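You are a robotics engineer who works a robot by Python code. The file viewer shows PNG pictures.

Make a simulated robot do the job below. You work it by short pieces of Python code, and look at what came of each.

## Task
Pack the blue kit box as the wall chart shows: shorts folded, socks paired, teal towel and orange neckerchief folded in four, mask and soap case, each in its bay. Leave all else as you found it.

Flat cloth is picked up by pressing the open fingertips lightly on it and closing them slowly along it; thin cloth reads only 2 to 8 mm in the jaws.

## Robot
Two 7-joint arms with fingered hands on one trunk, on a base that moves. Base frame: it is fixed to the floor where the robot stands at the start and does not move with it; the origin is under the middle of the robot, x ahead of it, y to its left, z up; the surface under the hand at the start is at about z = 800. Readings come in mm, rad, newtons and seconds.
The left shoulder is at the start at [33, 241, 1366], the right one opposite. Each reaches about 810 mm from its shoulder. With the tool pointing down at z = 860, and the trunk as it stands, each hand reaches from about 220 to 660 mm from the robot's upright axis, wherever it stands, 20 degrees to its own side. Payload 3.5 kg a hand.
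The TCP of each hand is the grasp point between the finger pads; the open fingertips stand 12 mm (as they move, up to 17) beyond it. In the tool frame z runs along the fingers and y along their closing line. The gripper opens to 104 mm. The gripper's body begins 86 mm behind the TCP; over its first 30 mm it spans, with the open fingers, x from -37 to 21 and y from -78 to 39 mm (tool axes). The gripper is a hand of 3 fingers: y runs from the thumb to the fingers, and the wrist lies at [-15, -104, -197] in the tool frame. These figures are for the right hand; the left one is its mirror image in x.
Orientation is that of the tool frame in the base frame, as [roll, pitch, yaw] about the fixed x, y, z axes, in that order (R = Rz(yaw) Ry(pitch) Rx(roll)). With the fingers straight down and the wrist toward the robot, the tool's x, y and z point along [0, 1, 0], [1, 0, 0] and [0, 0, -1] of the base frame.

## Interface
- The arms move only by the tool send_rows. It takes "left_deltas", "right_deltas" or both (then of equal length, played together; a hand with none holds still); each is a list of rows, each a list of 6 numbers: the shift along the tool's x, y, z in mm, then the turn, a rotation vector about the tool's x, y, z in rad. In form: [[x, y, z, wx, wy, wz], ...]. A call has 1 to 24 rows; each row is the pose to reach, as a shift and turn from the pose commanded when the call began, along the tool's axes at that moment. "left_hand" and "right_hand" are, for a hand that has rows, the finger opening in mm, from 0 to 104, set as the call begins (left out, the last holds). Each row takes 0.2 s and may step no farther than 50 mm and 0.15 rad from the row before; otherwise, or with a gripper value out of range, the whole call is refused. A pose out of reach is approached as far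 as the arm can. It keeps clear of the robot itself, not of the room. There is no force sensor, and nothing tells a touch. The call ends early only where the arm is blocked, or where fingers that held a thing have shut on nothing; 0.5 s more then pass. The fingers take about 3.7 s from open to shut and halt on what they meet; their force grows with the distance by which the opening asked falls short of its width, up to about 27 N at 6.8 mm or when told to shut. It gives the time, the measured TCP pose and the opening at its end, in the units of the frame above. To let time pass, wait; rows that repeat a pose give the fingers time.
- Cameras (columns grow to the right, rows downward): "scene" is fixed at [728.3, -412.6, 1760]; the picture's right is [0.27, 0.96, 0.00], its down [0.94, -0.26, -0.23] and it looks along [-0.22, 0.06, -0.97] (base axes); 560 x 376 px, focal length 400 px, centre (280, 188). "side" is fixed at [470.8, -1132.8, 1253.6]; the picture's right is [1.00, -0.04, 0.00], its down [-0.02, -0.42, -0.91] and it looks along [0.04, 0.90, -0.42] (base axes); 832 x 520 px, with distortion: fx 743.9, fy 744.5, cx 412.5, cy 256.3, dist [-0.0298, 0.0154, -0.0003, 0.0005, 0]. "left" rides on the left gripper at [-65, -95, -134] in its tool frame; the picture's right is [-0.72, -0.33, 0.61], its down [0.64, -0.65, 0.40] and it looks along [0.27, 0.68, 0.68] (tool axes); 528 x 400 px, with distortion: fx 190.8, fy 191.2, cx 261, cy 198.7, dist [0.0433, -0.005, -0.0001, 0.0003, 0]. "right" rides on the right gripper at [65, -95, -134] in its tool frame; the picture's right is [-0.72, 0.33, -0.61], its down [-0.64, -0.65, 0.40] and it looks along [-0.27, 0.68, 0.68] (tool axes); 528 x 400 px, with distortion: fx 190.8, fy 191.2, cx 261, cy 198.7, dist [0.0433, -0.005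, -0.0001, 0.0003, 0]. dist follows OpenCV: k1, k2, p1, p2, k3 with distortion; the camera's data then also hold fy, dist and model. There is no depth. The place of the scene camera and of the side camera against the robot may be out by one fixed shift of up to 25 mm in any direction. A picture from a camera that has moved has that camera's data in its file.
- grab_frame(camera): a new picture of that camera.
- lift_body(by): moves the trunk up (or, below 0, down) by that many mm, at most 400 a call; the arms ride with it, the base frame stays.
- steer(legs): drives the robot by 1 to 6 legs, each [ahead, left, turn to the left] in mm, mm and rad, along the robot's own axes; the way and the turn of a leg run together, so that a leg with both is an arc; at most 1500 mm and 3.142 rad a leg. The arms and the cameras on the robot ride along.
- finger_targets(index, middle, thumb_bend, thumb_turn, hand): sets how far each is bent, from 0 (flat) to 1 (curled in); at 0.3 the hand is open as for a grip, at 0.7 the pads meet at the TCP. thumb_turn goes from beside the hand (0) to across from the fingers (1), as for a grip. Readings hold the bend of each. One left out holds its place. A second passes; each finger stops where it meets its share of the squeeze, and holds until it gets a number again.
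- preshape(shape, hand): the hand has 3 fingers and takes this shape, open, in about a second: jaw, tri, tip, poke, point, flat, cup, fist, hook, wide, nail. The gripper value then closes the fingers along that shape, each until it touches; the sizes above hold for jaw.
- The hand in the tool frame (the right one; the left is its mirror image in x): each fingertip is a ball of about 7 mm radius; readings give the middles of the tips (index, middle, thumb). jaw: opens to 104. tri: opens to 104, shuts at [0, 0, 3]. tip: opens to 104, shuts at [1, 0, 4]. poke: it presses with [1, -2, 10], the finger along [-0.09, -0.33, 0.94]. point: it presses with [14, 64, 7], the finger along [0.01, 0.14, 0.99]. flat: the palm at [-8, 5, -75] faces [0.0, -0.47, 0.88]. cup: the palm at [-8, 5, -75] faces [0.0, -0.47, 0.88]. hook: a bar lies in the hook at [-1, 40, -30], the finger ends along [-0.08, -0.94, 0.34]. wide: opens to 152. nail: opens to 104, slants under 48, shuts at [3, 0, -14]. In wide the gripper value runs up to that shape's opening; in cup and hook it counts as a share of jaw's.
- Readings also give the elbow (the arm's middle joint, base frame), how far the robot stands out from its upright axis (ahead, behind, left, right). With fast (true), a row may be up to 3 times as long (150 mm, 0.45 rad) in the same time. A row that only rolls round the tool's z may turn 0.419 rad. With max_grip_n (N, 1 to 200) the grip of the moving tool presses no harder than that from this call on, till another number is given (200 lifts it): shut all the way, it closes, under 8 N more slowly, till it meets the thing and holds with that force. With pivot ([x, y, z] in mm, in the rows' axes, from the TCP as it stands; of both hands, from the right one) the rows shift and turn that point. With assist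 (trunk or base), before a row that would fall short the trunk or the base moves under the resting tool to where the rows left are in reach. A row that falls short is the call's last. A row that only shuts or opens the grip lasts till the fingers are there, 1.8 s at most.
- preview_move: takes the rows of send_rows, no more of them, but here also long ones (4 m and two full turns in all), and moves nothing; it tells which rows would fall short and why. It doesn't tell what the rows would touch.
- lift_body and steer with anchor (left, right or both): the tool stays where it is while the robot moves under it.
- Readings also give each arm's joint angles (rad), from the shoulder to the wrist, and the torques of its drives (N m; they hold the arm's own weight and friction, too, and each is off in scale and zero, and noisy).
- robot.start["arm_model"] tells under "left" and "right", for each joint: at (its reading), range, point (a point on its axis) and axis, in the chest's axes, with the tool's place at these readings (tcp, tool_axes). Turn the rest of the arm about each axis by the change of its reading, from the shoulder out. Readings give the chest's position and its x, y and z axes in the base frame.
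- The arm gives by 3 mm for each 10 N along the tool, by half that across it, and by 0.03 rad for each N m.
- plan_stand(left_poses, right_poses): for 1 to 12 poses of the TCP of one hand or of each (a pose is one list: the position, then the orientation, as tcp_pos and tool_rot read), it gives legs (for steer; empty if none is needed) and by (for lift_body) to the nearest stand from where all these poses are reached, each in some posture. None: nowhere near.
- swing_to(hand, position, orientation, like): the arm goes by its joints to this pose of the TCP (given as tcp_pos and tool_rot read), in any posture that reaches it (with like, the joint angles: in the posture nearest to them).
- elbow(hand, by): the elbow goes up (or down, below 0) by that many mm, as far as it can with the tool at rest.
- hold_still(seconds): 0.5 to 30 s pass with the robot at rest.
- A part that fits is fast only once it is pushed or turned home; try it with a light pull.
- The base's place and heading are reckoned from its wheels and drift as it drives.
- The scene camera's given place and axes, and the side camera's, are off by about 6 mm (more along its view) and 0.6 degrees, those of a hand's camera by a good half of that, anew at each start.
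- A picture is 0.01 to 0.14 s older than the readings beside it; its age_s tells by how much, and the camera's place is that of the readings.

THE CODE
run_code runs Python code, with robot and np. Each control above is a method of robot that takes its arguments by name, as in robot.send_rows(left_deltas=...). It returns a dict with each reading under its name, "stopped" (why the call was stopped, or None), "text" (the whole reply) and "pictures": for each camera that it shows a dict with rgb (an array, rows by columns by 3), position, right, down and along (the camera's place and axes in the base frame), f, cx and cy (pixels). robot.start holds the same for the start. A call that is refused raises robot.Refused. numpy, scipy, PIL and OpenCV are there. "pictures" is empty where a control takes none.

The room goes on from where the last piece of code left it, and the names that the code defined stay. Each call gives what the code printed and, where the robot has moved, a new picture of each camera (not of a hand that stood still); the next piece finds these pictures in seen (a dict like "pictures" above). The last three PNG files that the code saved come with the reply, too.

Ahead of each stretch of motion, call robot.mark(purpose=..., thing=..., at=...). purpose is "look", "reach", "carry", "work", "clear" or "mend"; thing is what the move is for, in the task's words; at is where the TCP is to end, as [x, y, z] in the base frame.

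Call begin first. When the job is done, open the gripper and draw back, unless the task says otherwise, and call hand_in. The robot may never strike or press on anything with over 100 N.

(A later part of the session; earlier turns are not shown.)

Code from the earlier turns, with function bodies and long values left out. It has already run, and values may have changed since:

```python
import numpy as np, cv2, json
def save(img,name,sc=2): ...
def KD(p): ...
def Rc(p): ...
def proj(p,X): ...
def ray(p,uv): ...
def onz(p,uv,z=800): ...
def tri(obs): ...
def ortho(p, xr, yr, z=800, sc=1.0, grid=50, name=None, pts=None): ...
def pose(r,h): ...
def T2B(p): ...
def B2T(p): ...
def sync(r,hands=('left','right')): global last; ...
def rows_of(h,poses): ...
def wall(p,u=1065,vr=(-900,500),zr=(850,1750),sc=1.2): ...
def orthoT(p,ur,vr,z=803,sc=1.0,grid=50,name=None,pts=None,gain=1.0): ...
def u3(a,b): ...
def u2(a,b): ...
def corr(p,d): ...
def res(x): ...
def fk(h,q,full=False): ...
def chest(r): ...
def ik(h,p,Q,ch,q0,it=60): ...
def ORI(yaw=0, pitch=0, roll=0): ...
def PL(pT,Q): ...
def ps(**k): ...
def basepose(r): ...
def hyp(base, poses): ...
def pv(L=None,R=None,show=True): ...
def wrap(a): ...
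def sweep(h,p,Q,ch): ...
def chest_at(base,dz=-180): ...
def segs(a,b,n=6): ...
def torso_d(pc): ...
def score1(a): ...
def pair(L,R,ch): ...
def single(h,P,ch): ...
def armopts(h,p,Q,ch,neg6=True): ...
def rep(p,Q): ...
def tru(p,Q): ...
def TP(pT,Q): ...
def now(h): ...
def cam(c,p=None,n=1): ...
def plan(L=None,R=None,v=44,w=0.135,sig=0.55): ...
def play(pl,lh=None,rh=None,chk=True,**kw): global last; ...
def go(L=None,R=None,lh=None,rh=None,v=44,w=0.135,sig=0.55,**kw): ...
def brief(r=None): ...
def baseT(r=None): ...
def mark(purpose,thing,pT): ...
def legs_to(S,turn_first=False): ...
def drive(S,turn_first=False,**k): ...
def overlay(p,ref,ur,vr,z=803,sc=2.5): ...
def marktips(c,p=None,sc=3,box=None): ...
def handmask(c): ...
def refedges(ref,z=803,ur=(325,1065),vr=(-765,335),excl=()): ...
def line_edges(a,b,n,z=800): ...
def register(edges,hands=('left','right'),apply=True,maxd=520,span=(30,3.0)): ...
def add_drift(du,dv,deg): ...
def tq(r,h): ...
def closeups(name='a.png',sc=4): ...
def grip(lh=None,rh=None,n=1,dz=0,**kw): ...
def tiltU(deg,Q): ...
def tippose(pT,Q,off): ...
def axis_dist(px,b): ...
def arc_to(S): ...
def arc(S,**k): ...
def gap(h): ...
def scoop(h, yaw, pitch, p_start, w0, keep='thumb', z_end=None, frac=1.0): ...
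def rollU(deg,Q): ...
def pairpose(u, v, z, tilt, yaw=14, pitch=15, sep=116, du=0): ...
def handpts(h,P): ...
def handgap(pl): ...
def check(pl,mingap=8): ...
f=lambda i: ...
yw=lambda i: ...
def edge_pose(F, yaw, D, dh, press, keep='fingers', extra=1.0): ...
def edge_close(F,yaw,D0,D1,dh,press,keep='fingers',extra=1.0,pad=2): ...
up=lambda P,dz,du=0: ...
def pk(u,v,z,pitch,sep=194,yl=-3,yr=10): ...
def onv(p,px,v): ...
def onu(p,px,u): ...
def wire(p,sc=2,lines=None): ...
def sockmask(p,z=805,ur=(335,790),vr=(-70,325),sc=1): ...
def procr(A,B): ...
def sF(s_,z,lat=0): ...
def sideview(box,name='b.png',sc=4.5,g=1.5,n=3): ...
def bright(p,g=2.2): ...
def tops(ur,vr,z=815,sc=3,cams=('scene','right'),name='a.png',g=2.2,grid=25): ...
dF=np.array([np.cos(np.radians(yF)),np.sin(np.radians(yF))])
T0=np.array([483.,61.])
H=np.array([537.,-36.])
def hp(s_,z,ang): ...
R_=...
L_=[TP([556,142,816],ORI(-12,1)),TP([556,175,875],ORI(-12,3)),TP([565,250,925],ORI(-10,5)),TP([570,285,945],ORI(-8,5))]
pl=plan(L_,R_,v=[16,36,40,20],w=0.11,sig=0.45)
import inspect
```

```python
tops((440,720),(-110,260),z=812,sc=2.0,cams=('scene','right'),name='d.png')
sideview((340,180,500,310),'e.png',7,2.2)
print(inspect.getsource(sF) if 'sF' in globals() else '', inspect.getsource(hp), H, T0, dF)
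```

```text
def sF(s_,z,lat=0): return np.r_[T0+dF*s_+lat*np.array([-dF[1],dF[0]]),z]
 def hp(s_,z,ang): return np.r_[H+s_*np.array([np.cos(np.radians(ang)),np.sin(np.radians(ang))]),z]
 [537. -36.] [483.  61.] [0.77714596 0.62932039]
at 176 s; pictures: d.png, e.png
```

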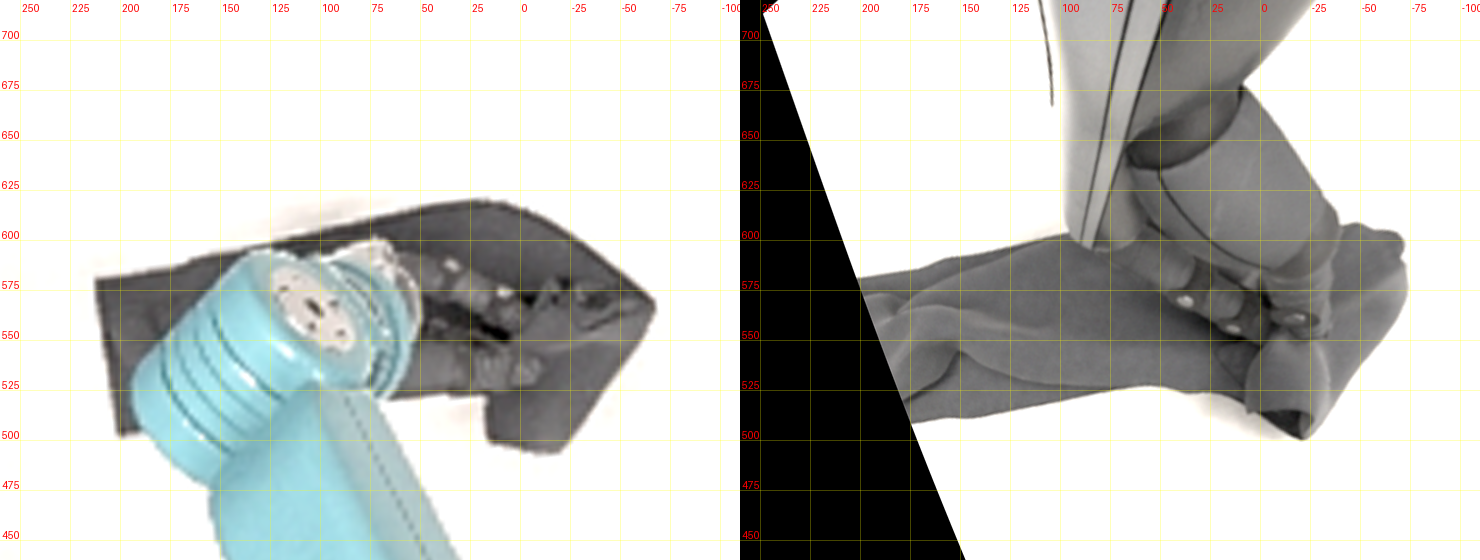

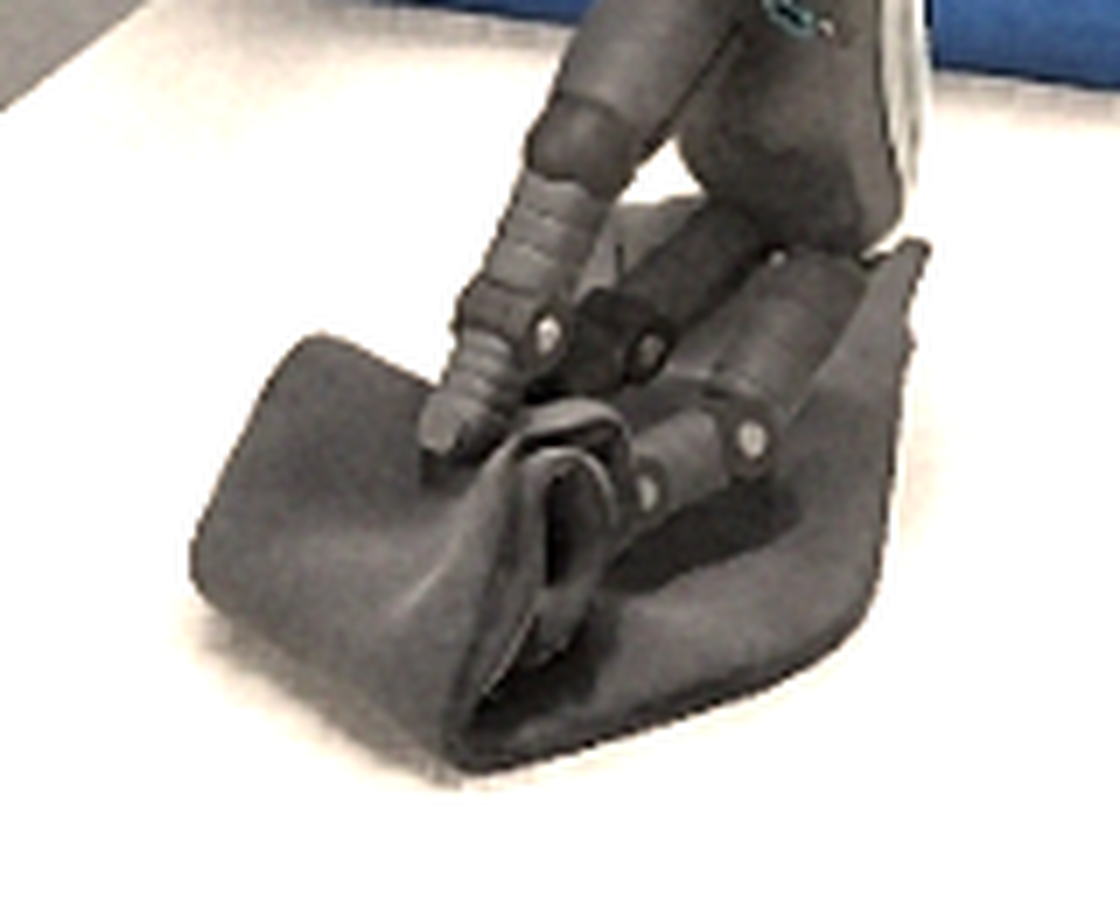

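```python
Q=ORI(64,-52)
P1=TP([569,17,833],Q)
zt=B2T(Q.apply([0,0,-1]))
P2=TP(np.array([569,17,833])+zt*32+[0,0,4],Q)
P3=TP([585,40,890],ORI(66,-35))
P4=TP([548,-22,880],ORI(68,0))
pl=plan(R=[P1,P2,P3,P4]); 
o=pv(R=pl['right'])
print(o.keys())
```

```text
every row is in reach
dict_keys(['stopped', 'text', 'every row is in reach', 'right fingertips at the last pose, as now bent (base frame)', 'pictures'])
at 176 s; pictures: scene, side
```

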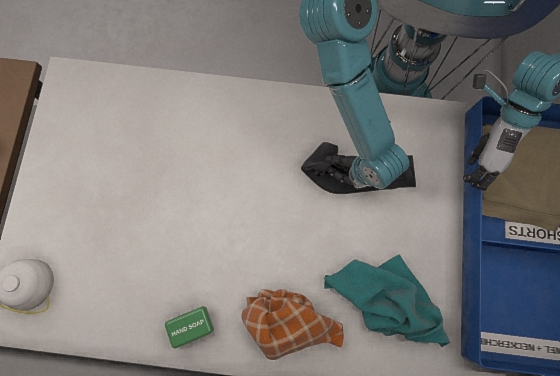

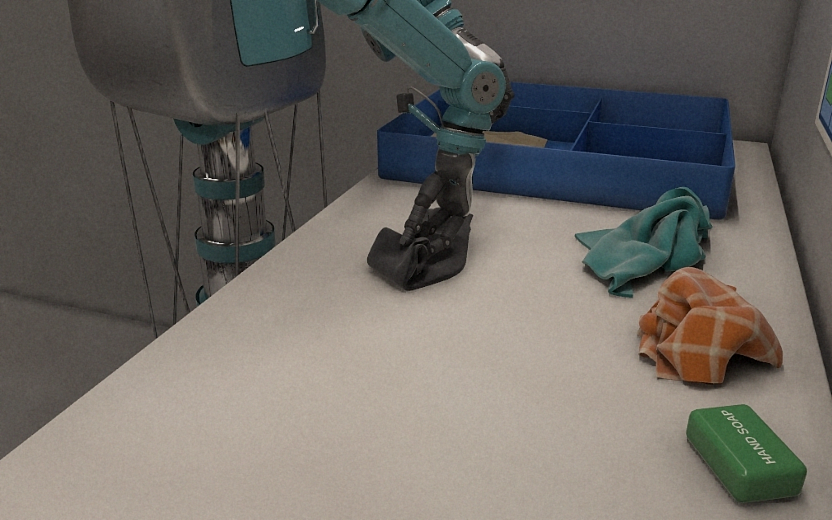

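```python
mark('work','socks',[569,17,833])
go(R=[P1],v=14)
grip(rh=19,n=2)
print(gap('right'))
mark('clear','socks',[548,-22,880])
go(R=[P2,P3,P4],v=[16,35,40])
brief()
tops((440,720),(-110,260),z=812,sc=2.0,cams=('scene','right'),name='d.png')
sideview((340,180,500,310),'e.png',7,2.2)
```

```text
[21.8 22.4 35.2 34.9]
t 181.1 stopped None
  left T [570.3 285.1 945. ] w 23.7 err [0.3 0.1 0. ] 0.004 tipz [935.4 935.5 933. ] q [ 0.44  0.35 -0.8   2.07 -0.01 -1.55  0.82] elbow [ 319.  542. 1032.]
  right T [548.  -22.1 879.7] w 20.5 err [-0.  -0.1 -0.3] 0.005 tipz [868.6 868.7 870. ] q [ 1.27  0.9  -1.78  1.56 -1.23  0.59  2.19] elbow [ 313. -248. 1215.]
  base [120.8 234.4  -5.5] chest z 1296.7
at 181 s; pictures: scene, right, side, d.png, e.png
```

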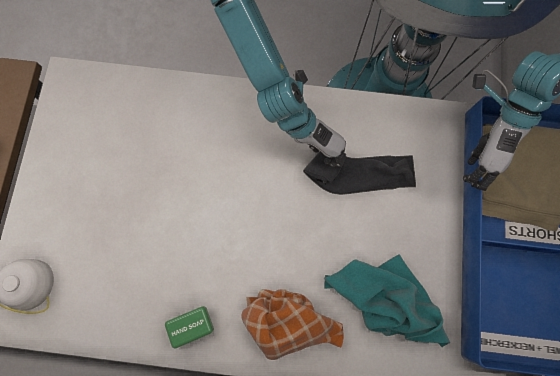

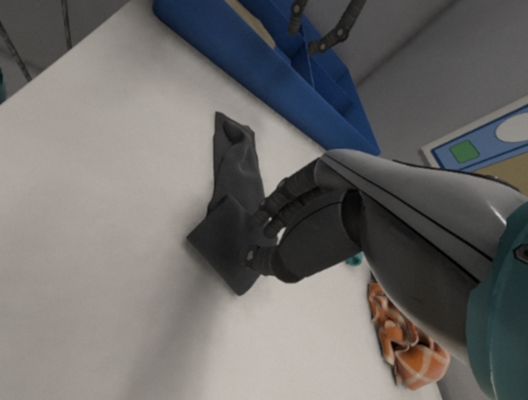

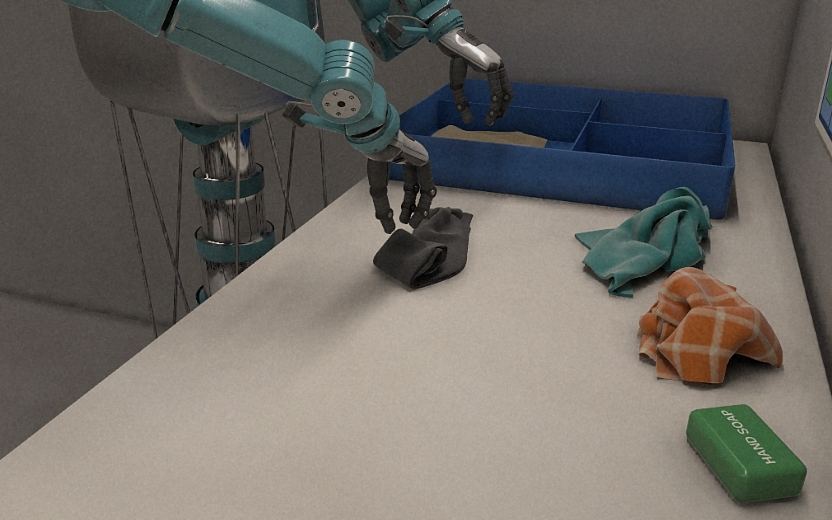

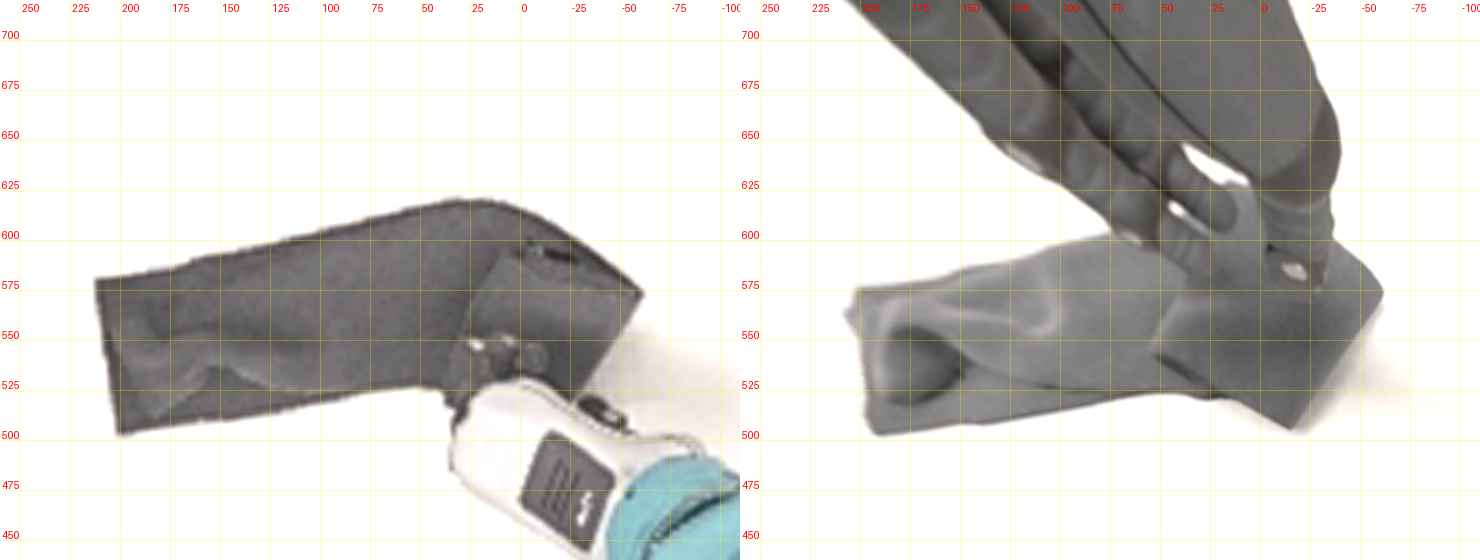

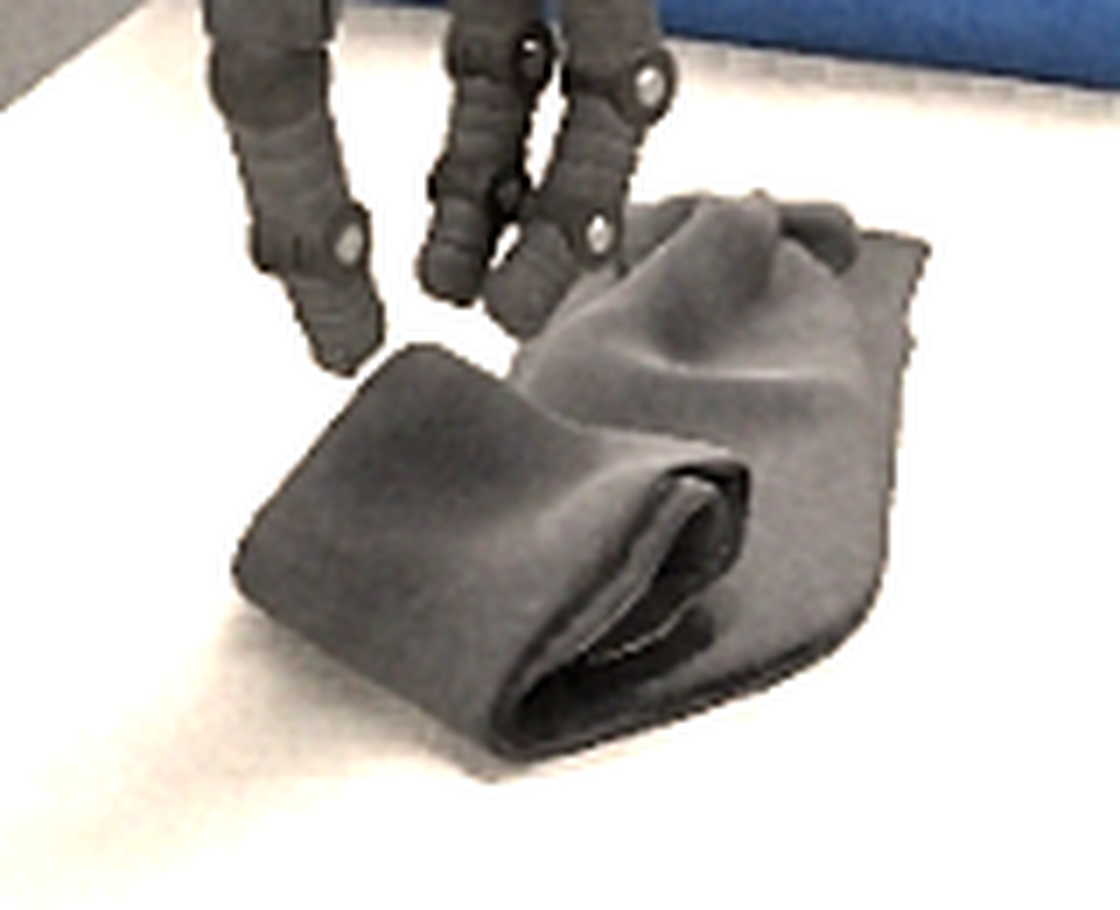

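```python
import linecache
ks=[k for k in linecache.cache if not k.endswith('.py')]
print(ks[-12:])
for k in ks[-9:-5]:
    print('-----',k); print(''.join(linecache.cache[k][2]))
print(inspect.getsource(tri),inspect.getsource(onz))
save(np.clip(cam('right',n=3)['rgb'][100:310,160:300]*2.0,0,255).astype(np.uint8),'b.png',5)
```

```text
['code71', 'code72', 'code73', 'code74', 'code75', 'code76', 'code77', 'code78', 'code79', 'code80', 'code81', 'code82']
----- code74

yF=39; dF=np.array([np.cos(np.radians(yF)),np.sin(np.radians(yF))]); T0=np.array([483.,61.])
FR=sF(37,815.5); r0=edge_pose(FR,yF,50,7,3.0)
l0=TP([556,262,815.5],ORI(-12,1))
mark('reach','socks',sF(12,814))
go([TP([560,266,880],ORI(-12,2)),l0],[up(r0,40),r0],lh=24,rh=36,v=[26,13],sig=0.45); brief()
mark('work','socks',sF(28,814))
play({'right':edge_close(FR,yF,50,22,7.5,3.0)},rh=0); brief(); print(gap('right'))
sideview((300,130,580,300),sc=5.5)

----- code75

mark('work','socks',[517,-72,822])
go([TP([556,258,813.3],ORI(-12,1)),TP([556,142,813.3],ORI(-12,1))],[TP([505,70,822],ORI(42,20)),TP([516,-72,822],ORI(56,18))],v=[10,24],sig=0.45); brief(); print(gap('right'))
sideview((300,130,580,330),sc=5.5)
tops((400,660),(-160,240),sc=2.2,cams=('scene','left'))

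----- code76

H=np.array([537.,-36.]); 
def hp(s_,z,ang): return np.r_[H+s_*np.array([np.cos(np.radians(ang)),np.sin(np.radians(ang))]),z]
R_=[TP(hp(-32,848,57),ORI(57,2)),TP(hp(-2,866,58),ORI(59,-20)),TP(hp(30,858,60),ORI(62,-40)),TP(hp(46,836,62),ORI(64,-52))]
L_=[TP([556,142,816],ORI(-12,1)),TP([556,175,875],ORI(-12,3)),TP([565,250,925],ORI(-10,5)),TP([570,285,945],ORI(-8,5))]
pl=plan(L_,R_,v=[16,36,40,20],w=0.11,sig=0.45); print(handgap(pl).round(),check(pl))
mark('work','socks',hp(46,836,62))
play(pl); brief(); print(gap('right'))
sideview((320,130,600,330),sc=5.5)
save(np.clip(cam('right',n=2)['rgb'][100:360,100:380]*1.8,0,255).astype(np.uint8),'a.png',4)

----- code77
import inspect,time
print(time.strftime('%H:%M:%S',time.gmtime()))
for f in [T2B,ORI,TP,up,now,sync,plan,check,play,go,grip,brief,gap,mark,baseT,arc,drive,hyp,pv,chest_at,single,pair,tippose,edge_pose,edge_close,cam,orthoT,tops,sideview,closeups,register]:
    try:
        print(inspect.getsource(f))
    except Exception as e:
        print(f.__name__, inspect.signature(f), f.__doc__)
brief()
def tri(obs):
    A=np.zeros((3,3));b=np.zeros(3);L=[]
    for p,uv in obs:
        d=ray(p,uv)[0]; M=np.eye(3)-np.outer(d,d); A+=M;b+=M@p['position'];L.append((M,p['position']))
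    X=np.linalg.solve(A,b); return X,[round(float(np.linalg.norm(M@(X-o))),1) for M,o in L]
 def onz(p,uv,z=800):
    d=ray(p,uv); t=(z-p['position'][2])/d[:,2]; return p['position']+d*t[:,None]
at 181 s; pictures: b.png
```

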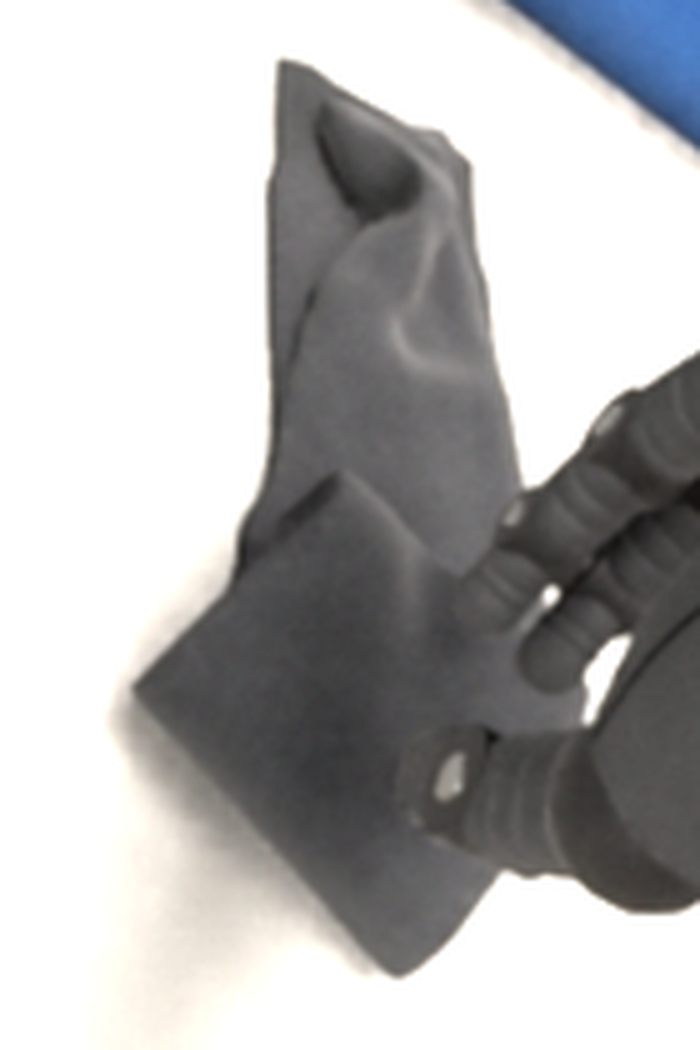

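```python
ps=cam('side');pr=cam('right')
S_=lambda x,y:(340+x/7-.5,180+y/7-.5); R_=lambda x,y:(160+x/5-.5,100+y/5-.5)
for nm,a,b in(('rear near',(235,575),(133,688)),('rear far',(497,745),(398,975)),('front near',(425,345),(340,472))):
    X,e=tri([(ps,S_(*a)),(pr,R_(*b))]); print(nm,B2T(X).round(1),e)
for z in(825,835,845): print(z,B2T(onz(ps,S_(745,470),z)).round())
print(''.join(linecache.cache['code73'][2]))
```

```text
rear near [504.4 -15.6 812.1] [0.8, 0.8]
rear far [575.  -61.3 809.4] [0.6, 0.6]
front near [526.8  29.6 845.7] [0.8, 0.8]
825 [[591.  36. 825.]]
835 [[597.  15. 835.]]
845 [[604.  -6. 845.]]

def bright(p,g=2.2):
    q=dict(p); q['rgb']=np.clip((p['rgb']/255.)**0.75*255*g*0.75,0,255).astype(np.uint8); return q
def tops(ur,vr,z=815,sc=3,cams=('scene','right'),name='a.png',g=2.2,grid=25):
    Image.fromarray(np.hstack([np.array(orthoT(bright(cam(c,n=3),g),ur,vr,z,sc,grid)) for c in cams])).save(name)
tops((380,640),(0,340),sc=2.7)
at 181 s; pictures: none, as the robot has not moved
```

```python
print([j['range'] for j in robot.start['arm_model']['right']['joints']] if 'joints' in robot.start['arm_model']['right'] else robot.start['arm_model']['right'])
yF=60
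FR=np.array([553.5,-14.6,818.]); r0=edge_pose(FR,yF,50,9,3.0); cl=edge_close(FR,yF,50,22,9,3.0)
print(B2T(tru(*cl[-1])[0]))
H=np.array([558.,26.])
for ye in(80,90,100):
    R_=[r0,cl[-1],TP(hp(-36,846,76),ORI(64,2)),TP(hp(-2,864,80),ORI(72,-20)),TP(hp(30,856,80),ORI(ye-8,-40)),TP(hp(52,834,80),ORI(ye,-52))]
    pl=plan(R=R_,v=45,w=0.14); print(ye,len(pl['right'])); pv(R=pl['right'][:24])
for S in[tuple(baseT()),(110,120,20),(110,60,30),(125,100,10)]:
    ch=chest_at(S,-70)
    print(S,[single('right',P,ch) for P in [r0,TP(hp(52,834,80),ORI(98,-52)),TP([555,150,836],ORI(105,-52))]])
```

```text
{'at': [-0.41993, 0.6634, 0.07261, 2.30471, 0.38502, -1.15366, 0.41609], 'range': [[-1.15192, 2.96706], [-0.40143, 2.56563], [-2.56563, 2.56563], [0.03491, 2.51327], [-2.86234, 2.86234], [-2.00713, 2.00713], [-3.00197, 3.00197]], 'point': [[20.0, -173.5, 0.0], [20.0, -240.5, 0.0], [-9.1, -296.2, -65.1], [-50.2, -427.9, -227.5], [41.5, -409.2, -231.2], [212.8, -339.1, -191.4], [247.3, -339.1, -234.1]], 'axis': [[0.0, -1.0, 0.0], [-0.9131, 0.0, 0.4077], [-0.3212, -0.6158, -0.7194], [0.1842, -0.7858, 0.5904], [0.9049, 0.3701, 0.2102], [0.3148, -0.9144, 0.2544], [0.6285, -0.0001, -0.7778]], 'slides': [False, False, False, False, False, False, False], 'tcp': [323.8, -324.0, -385.0], 'tool_axes': [[-0.0005, 1.0, -0.0005], [0.9994, 0.0005, 0.0338], [0.0338, -0.0004, -0.9994]]}
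[547.71390507 -24.62181039 813.76532519]
80 15
every row is in reach
90 16
every row is in reach
100 16
every row is in reach
(np.float64(120.80084482439848), np.float64(234.44268217020115), np.float64(-5.506920078563732)) [(97, array([ 0.86,  0.92, -1.48,  1.4 ,  2.26, -0.45, -1.46])), (81, array([ 1.18,  0.07, -1.77,  1.09,  1.08, -1.38, -0.63])), (59, array([ 1.08, -0.1 , -1.65,  0.99,  0.91, -1.47, -0.7 ]))]
(110, 120, 20) [(97, array([ 0.97,  1.24, -1.95,  1.83, -1.21, -0.23,  2.29])), (111, array([ 1.2 ,  0.34, -1.77,  1.32,  1.14, -1.4 , -0.24])), (86, array([ 1.15,  0.12, -1.7 ,  1.13,  1.09, -1.45, -0.34]))]
(110, 60, 30) [(97, array([ 0.85,  1.28, -1.92,  1.95, -0.92, -0.44,  2.04])), (116, array([ 1.21,  0.39, -1.79,  1.34,  1.2 , -1.38, -0.11])), (91, array([ 1.18,  0.16, -1.72,  1.1 ,  1.16, -1.43, -0.25]))]
(125, 100, 10) [(97, array([ 1.12,  1.  , -2.04,  1.78, -0.76, -0.19,  1.86])), (77, array([ 1.17,  0.03, -1.76,  1.05,  1.13, -1.42, -0.38])), (34, array([ 1.08, -0.23, -1.6 ,  0.76,  0.96, -1.47, -0.56]))]
at 181 s; pictures: scene, side
```

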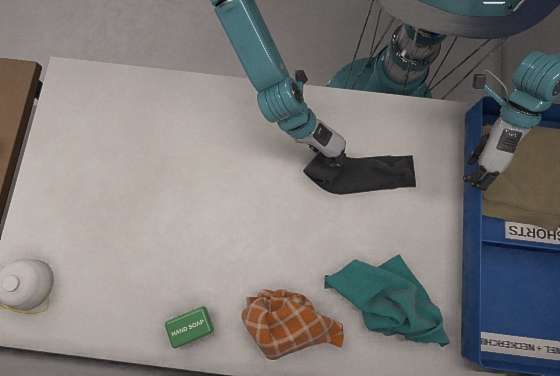

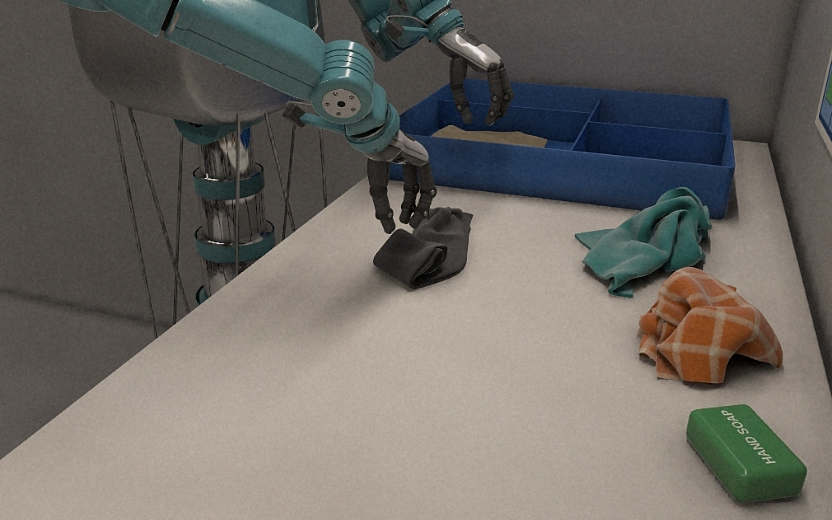

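```python
mark('reach','socks',[541,-36,814])
go(R=[up(r0,30),r0],rh=36,v=[26,13],sig=0.45); brief()
mark('work','socks',[548,-25,814])
play({'right':cl},rh=0); brief(); print(gap('right'))
sideview((340,180,500,310),'e.png',7,2.2)
save(np.clip(cam('right',n=2)['rgb'][100:330,140:360]*2.0,0,255).astype(np.uint8),'b.png',4)
```

```text
t 182.6 stopped None
  left T [569.8 285.1 945.3] w 23.7 err [-0.2  0.1  0.3] 0.004 tipz [935.7 935.8 933.3] q [ 0.44  0.35 -0.8   2.07 -0.01 -1.55  0.82] elbow [ 319.  542. 1032.]
  right T [541.7 -36.2 817.1] w 36.5 err [0.8 0.3 3.3] 0.004 tipz [811.7 811.8 801.9] q [ 0.87  0.91 -1.48  1.38 -0.86  0.47  1.67] elbow [ 271. -244. 1153.]
  base [120.7 234.4  -5.5] chest z 1296.9
t 184.6 stopped None
  left T [569.8 285.1 945.2] w 23.7 err [-0.2  0.1  0.2] 0.004 tipz [935.6 935.7 933.2] q [ 0.44  0.35 -0.8   2.07 -0.01 -1.55  0.82] elbow [ 319.  542. 1032.]
  right T [548.8 -25.2 818.1] w 0.0 err [ 1.1 -0.5  4.3] 0.009 tipz [808.7 809.7 803. ] q [ 0.61  0.84 -1.14  1.22 -0.58  0.65  1.24] elbow [ 247. -228. 1113.]
  base [120.8 234.4  -5.5] chest z 1296.8
[ 4.3  8.3 17.  19.2]
at 185 s; pictures: scene, right, side, e.png, b.png
```

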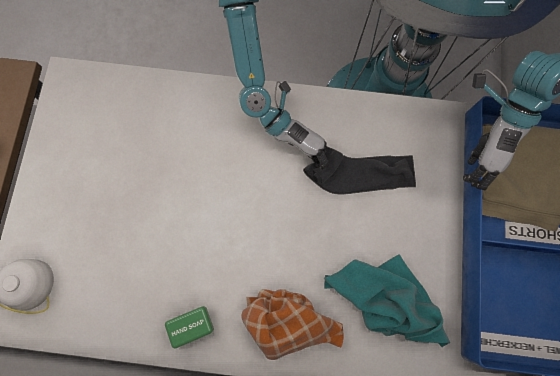

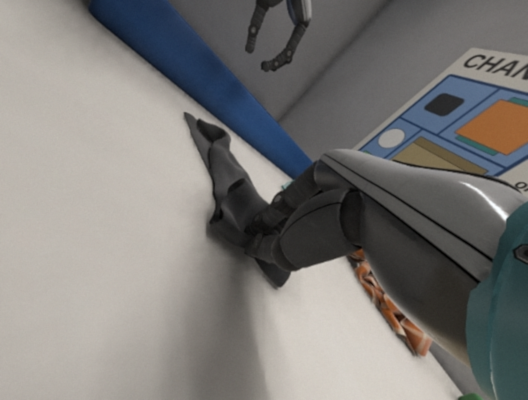

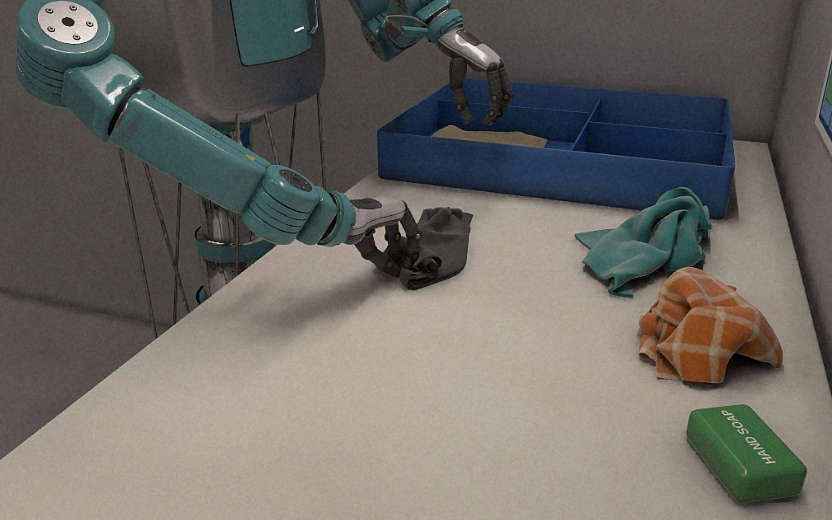

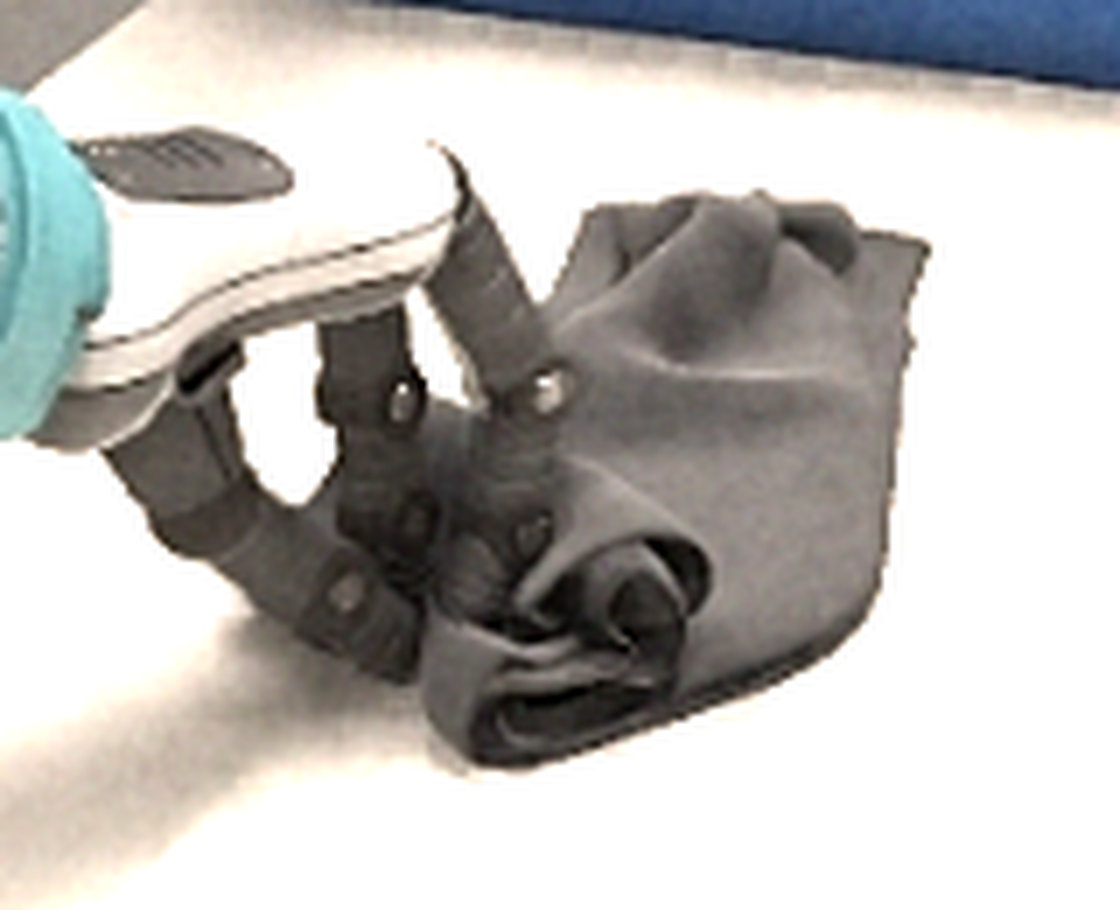

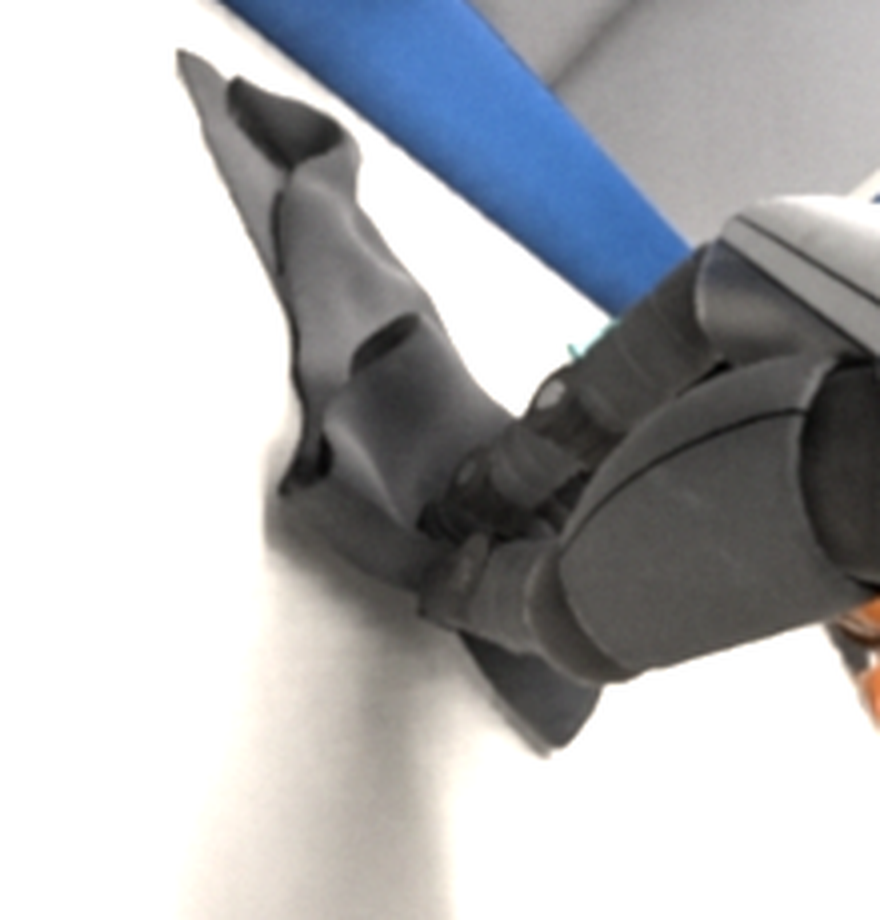

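```python
H=np.array([558.,20.])
R_=[TP(hp(-32,846,76),ORI(64,2)),TP(hp(-2,862,80),ORI(74,-20)),TP(hp(30,856,80),ORI(86,-40)),TP(hp(52,835,80),ORI(94,-52))]
L_=[TP([565,315,960],ORI(-18,5)),TP([560,345,972],ORI(-30,5)),TP([552,375,982],ORI(-42,5)),TP([548,395,988],ORI(-52,5))]
pl=plan(L_,R_,v=[18,36,40,22],w=0.125,sig=0.45); print(handgap(pl).round(),check(pl))
mark('work','socks',hp(52,835,80))
play(pl); brief(); print(gap('right'))
sideview((340,150,520,310),'e.png',6,2.2)
save(np.clip(cam('right',n=2)['rgb'][100:360,100:380]*1.8,0,255).astype(np.uint8),'a.png',3.5)
tops((440,720),(-110,260),z=812,sc=2.0,cams=('scene','left'),name='d.png')
```

```text
[273. 266. 259. 251. 241. 232. 224. 217. 212. 188. 163. 143. 136.] True
t 188.4 stopped None
  left T [548.2 395.1 988. ] w 23.7 err [0.2 0.1 0. ] 0.002 tipz [978.4 978.5 976. ] q [ 0.42  0.99 -0.56  2.17  1.04 -1.03  0.01] elbow [ 297.  703. 1137.]
  right T [566.6  71.4 834.9] w 0.0 err [-0.4  0.2 -0.1] 0.002 tipz [824.2 823.3 831.7] q [ 1.36  0.   -2.13  1.03 -1.7   1.18  2.59] elbow [ 429.  -13. 1198.]
  base [120.7 234.4  -5.5] chest z 1296.6
[-2.1 -0.7  8.7  9.9]
at 189 s; pictures: scene, right, left, side, e.png, a.png, d.png
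```

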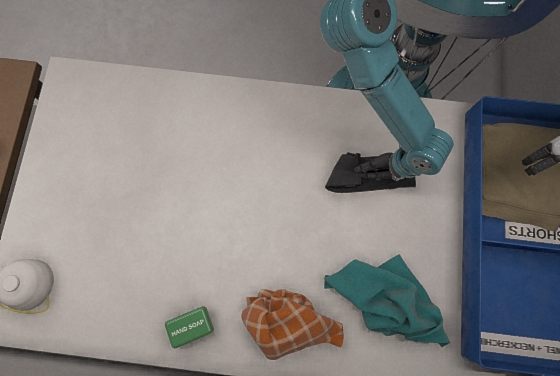

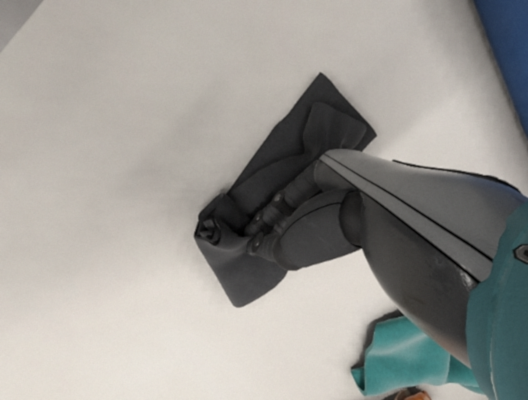

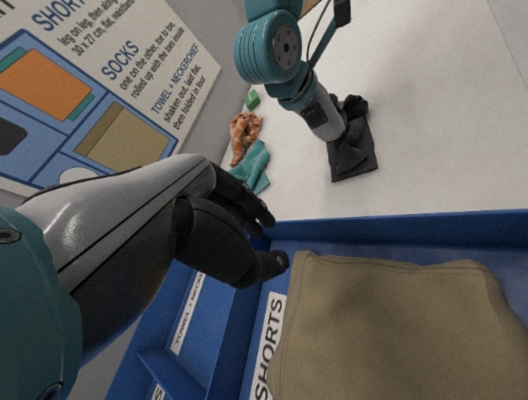

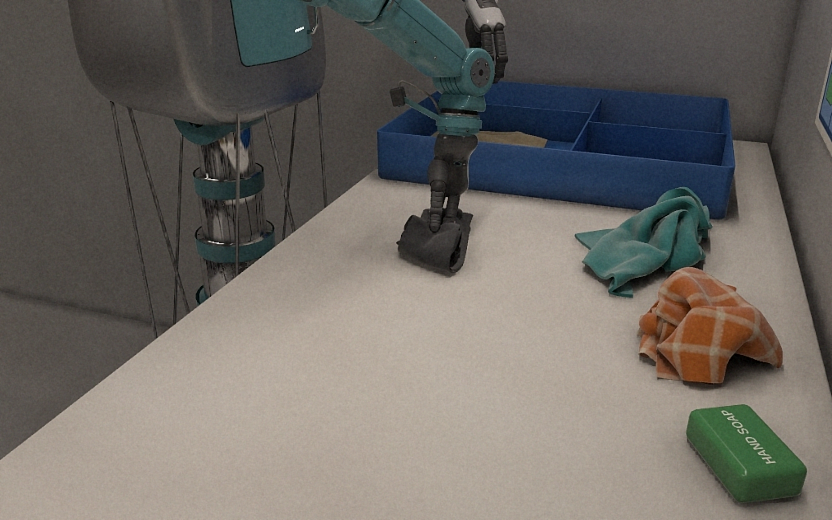

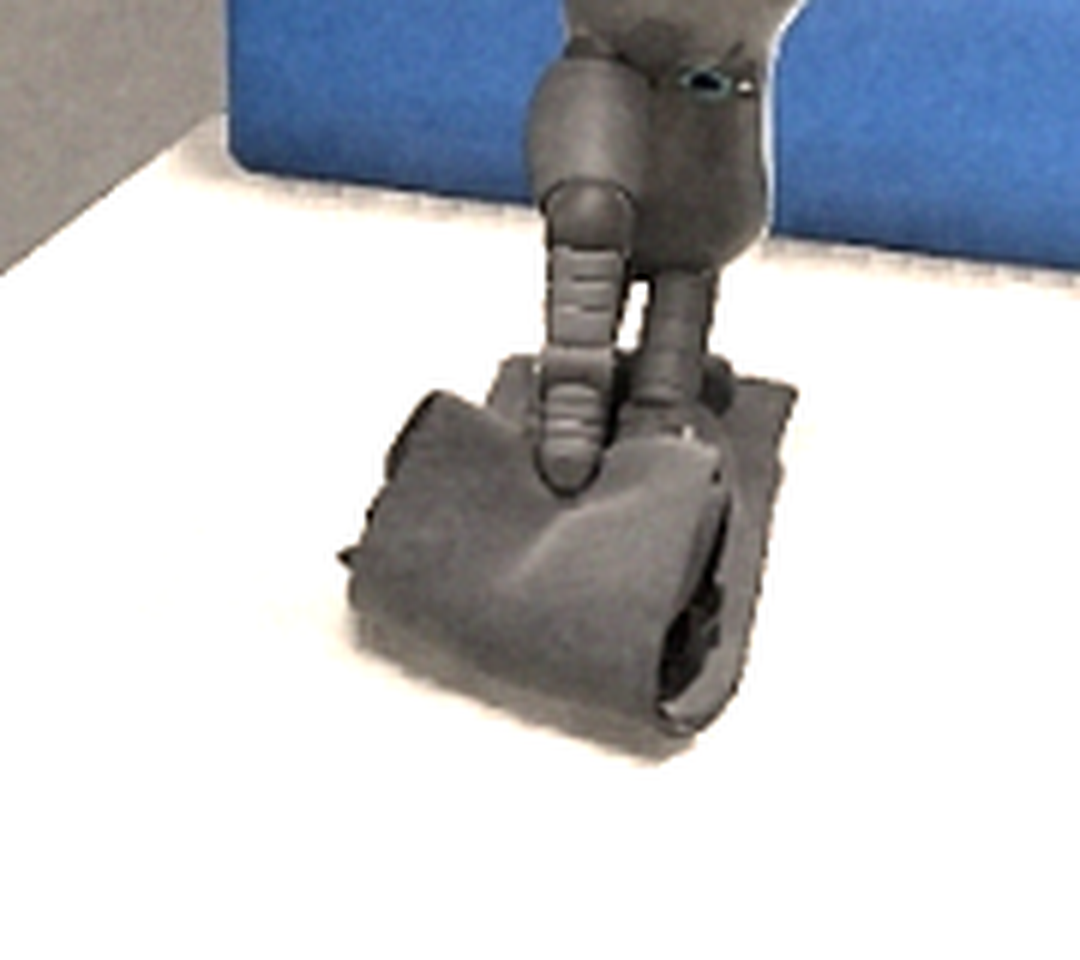

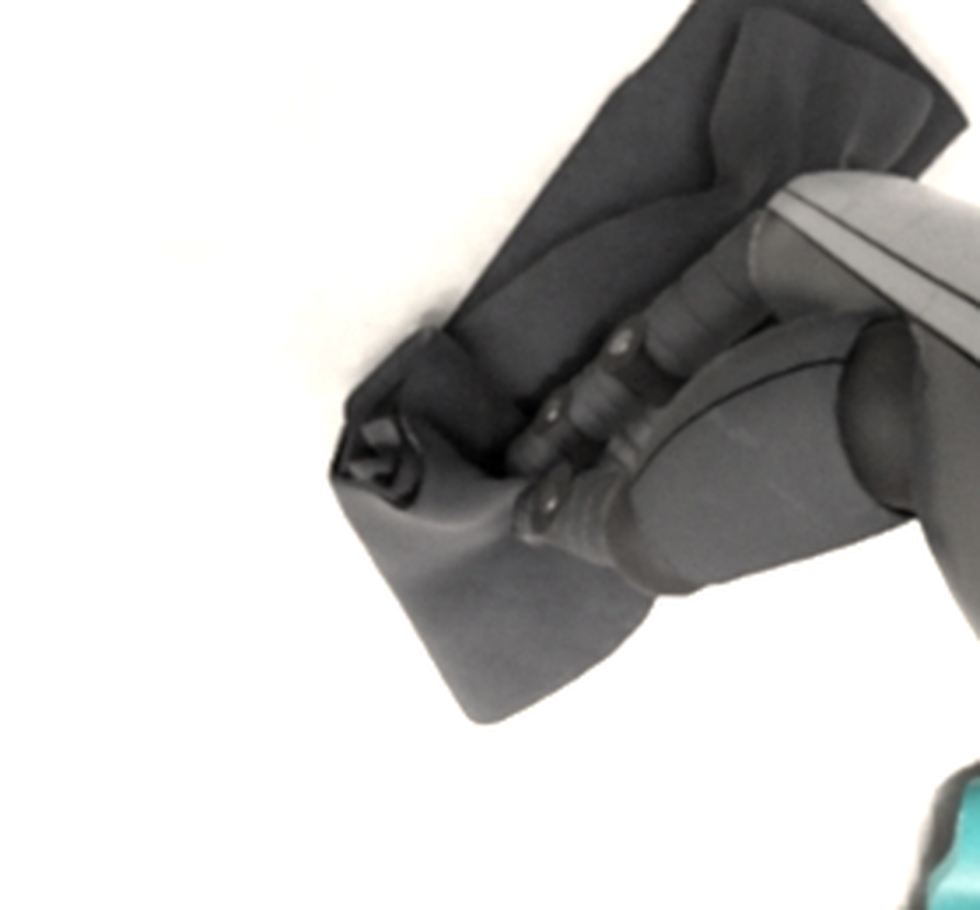

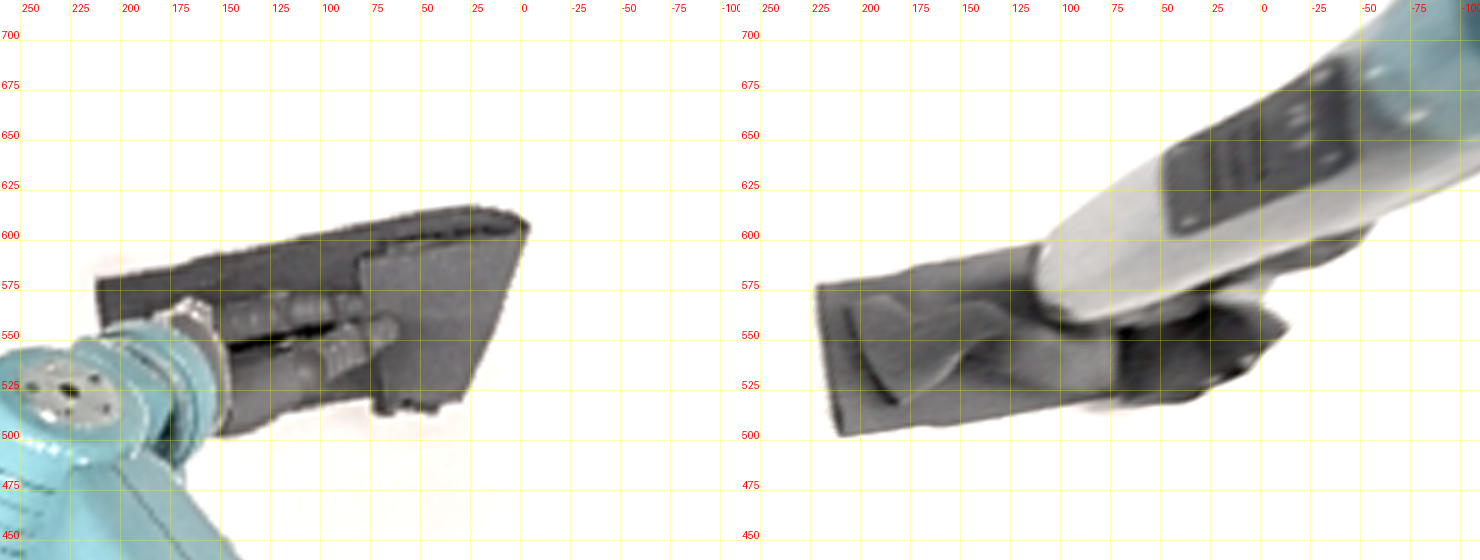

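```python
Q=ORI(97,-52); p1=np.array([567,83,833.])
zt=B2T(Q.apply([0,0,-1]))
P1=TP(p1,Q); P2=TP(p1+zt*30+[0,0,8],Q); P3=TP([564,104,895],ORI(92,-35)); P4=TP([562,35,885],ORI(80,2))
pl=plan(R=[P1,P2,P3,P4]); print(check(pl))
mark('work','socks',p1)
go(R=[P1],v=14)
grip(rh=19,n=2)
mark('clear','socks',[562,35,885])
go(R=[P2,P3,P4],v=[16,35,40],rh=22)
brief()
tops((440,720),(-110,260),z=812,sc=2.0,cams=('scene','right'),name='d.png')
sideview((340,150,520,310),'e.png',6,2.2)
save(np.clip(cam('right',n=3)['rgb'][100:330,140:320]*2.0,0,255).astype(np.uint8),'b.png',4)
```

```text
True
t 193.5 stopped None
  left T [548.3 395.2 987.9] w 23.7 err [ 0.3  0.2 -0.1] 0.002 tipz [978.3 978.4 975.9] q [ 0.42  0.99 -0.56  2.17  1.04 -1.02  0.01] elbow [ 297.  703. 1137.]
  right T [562.5  34.4 885.3] w 22.1 err [ 0.5 -0.6  0.3] 0.003 tipz [874.9 875.2 874.7] q [ 1.17  0.74 -1.58  1.44 -1.24  0.78  2.04] elbow [ 339. -213. 1186.]
  base [120.8 234.4  -5.5] chest z 1296.9
at 193 s; pictures: scene, right, side, d.png, e.png, b.png
```

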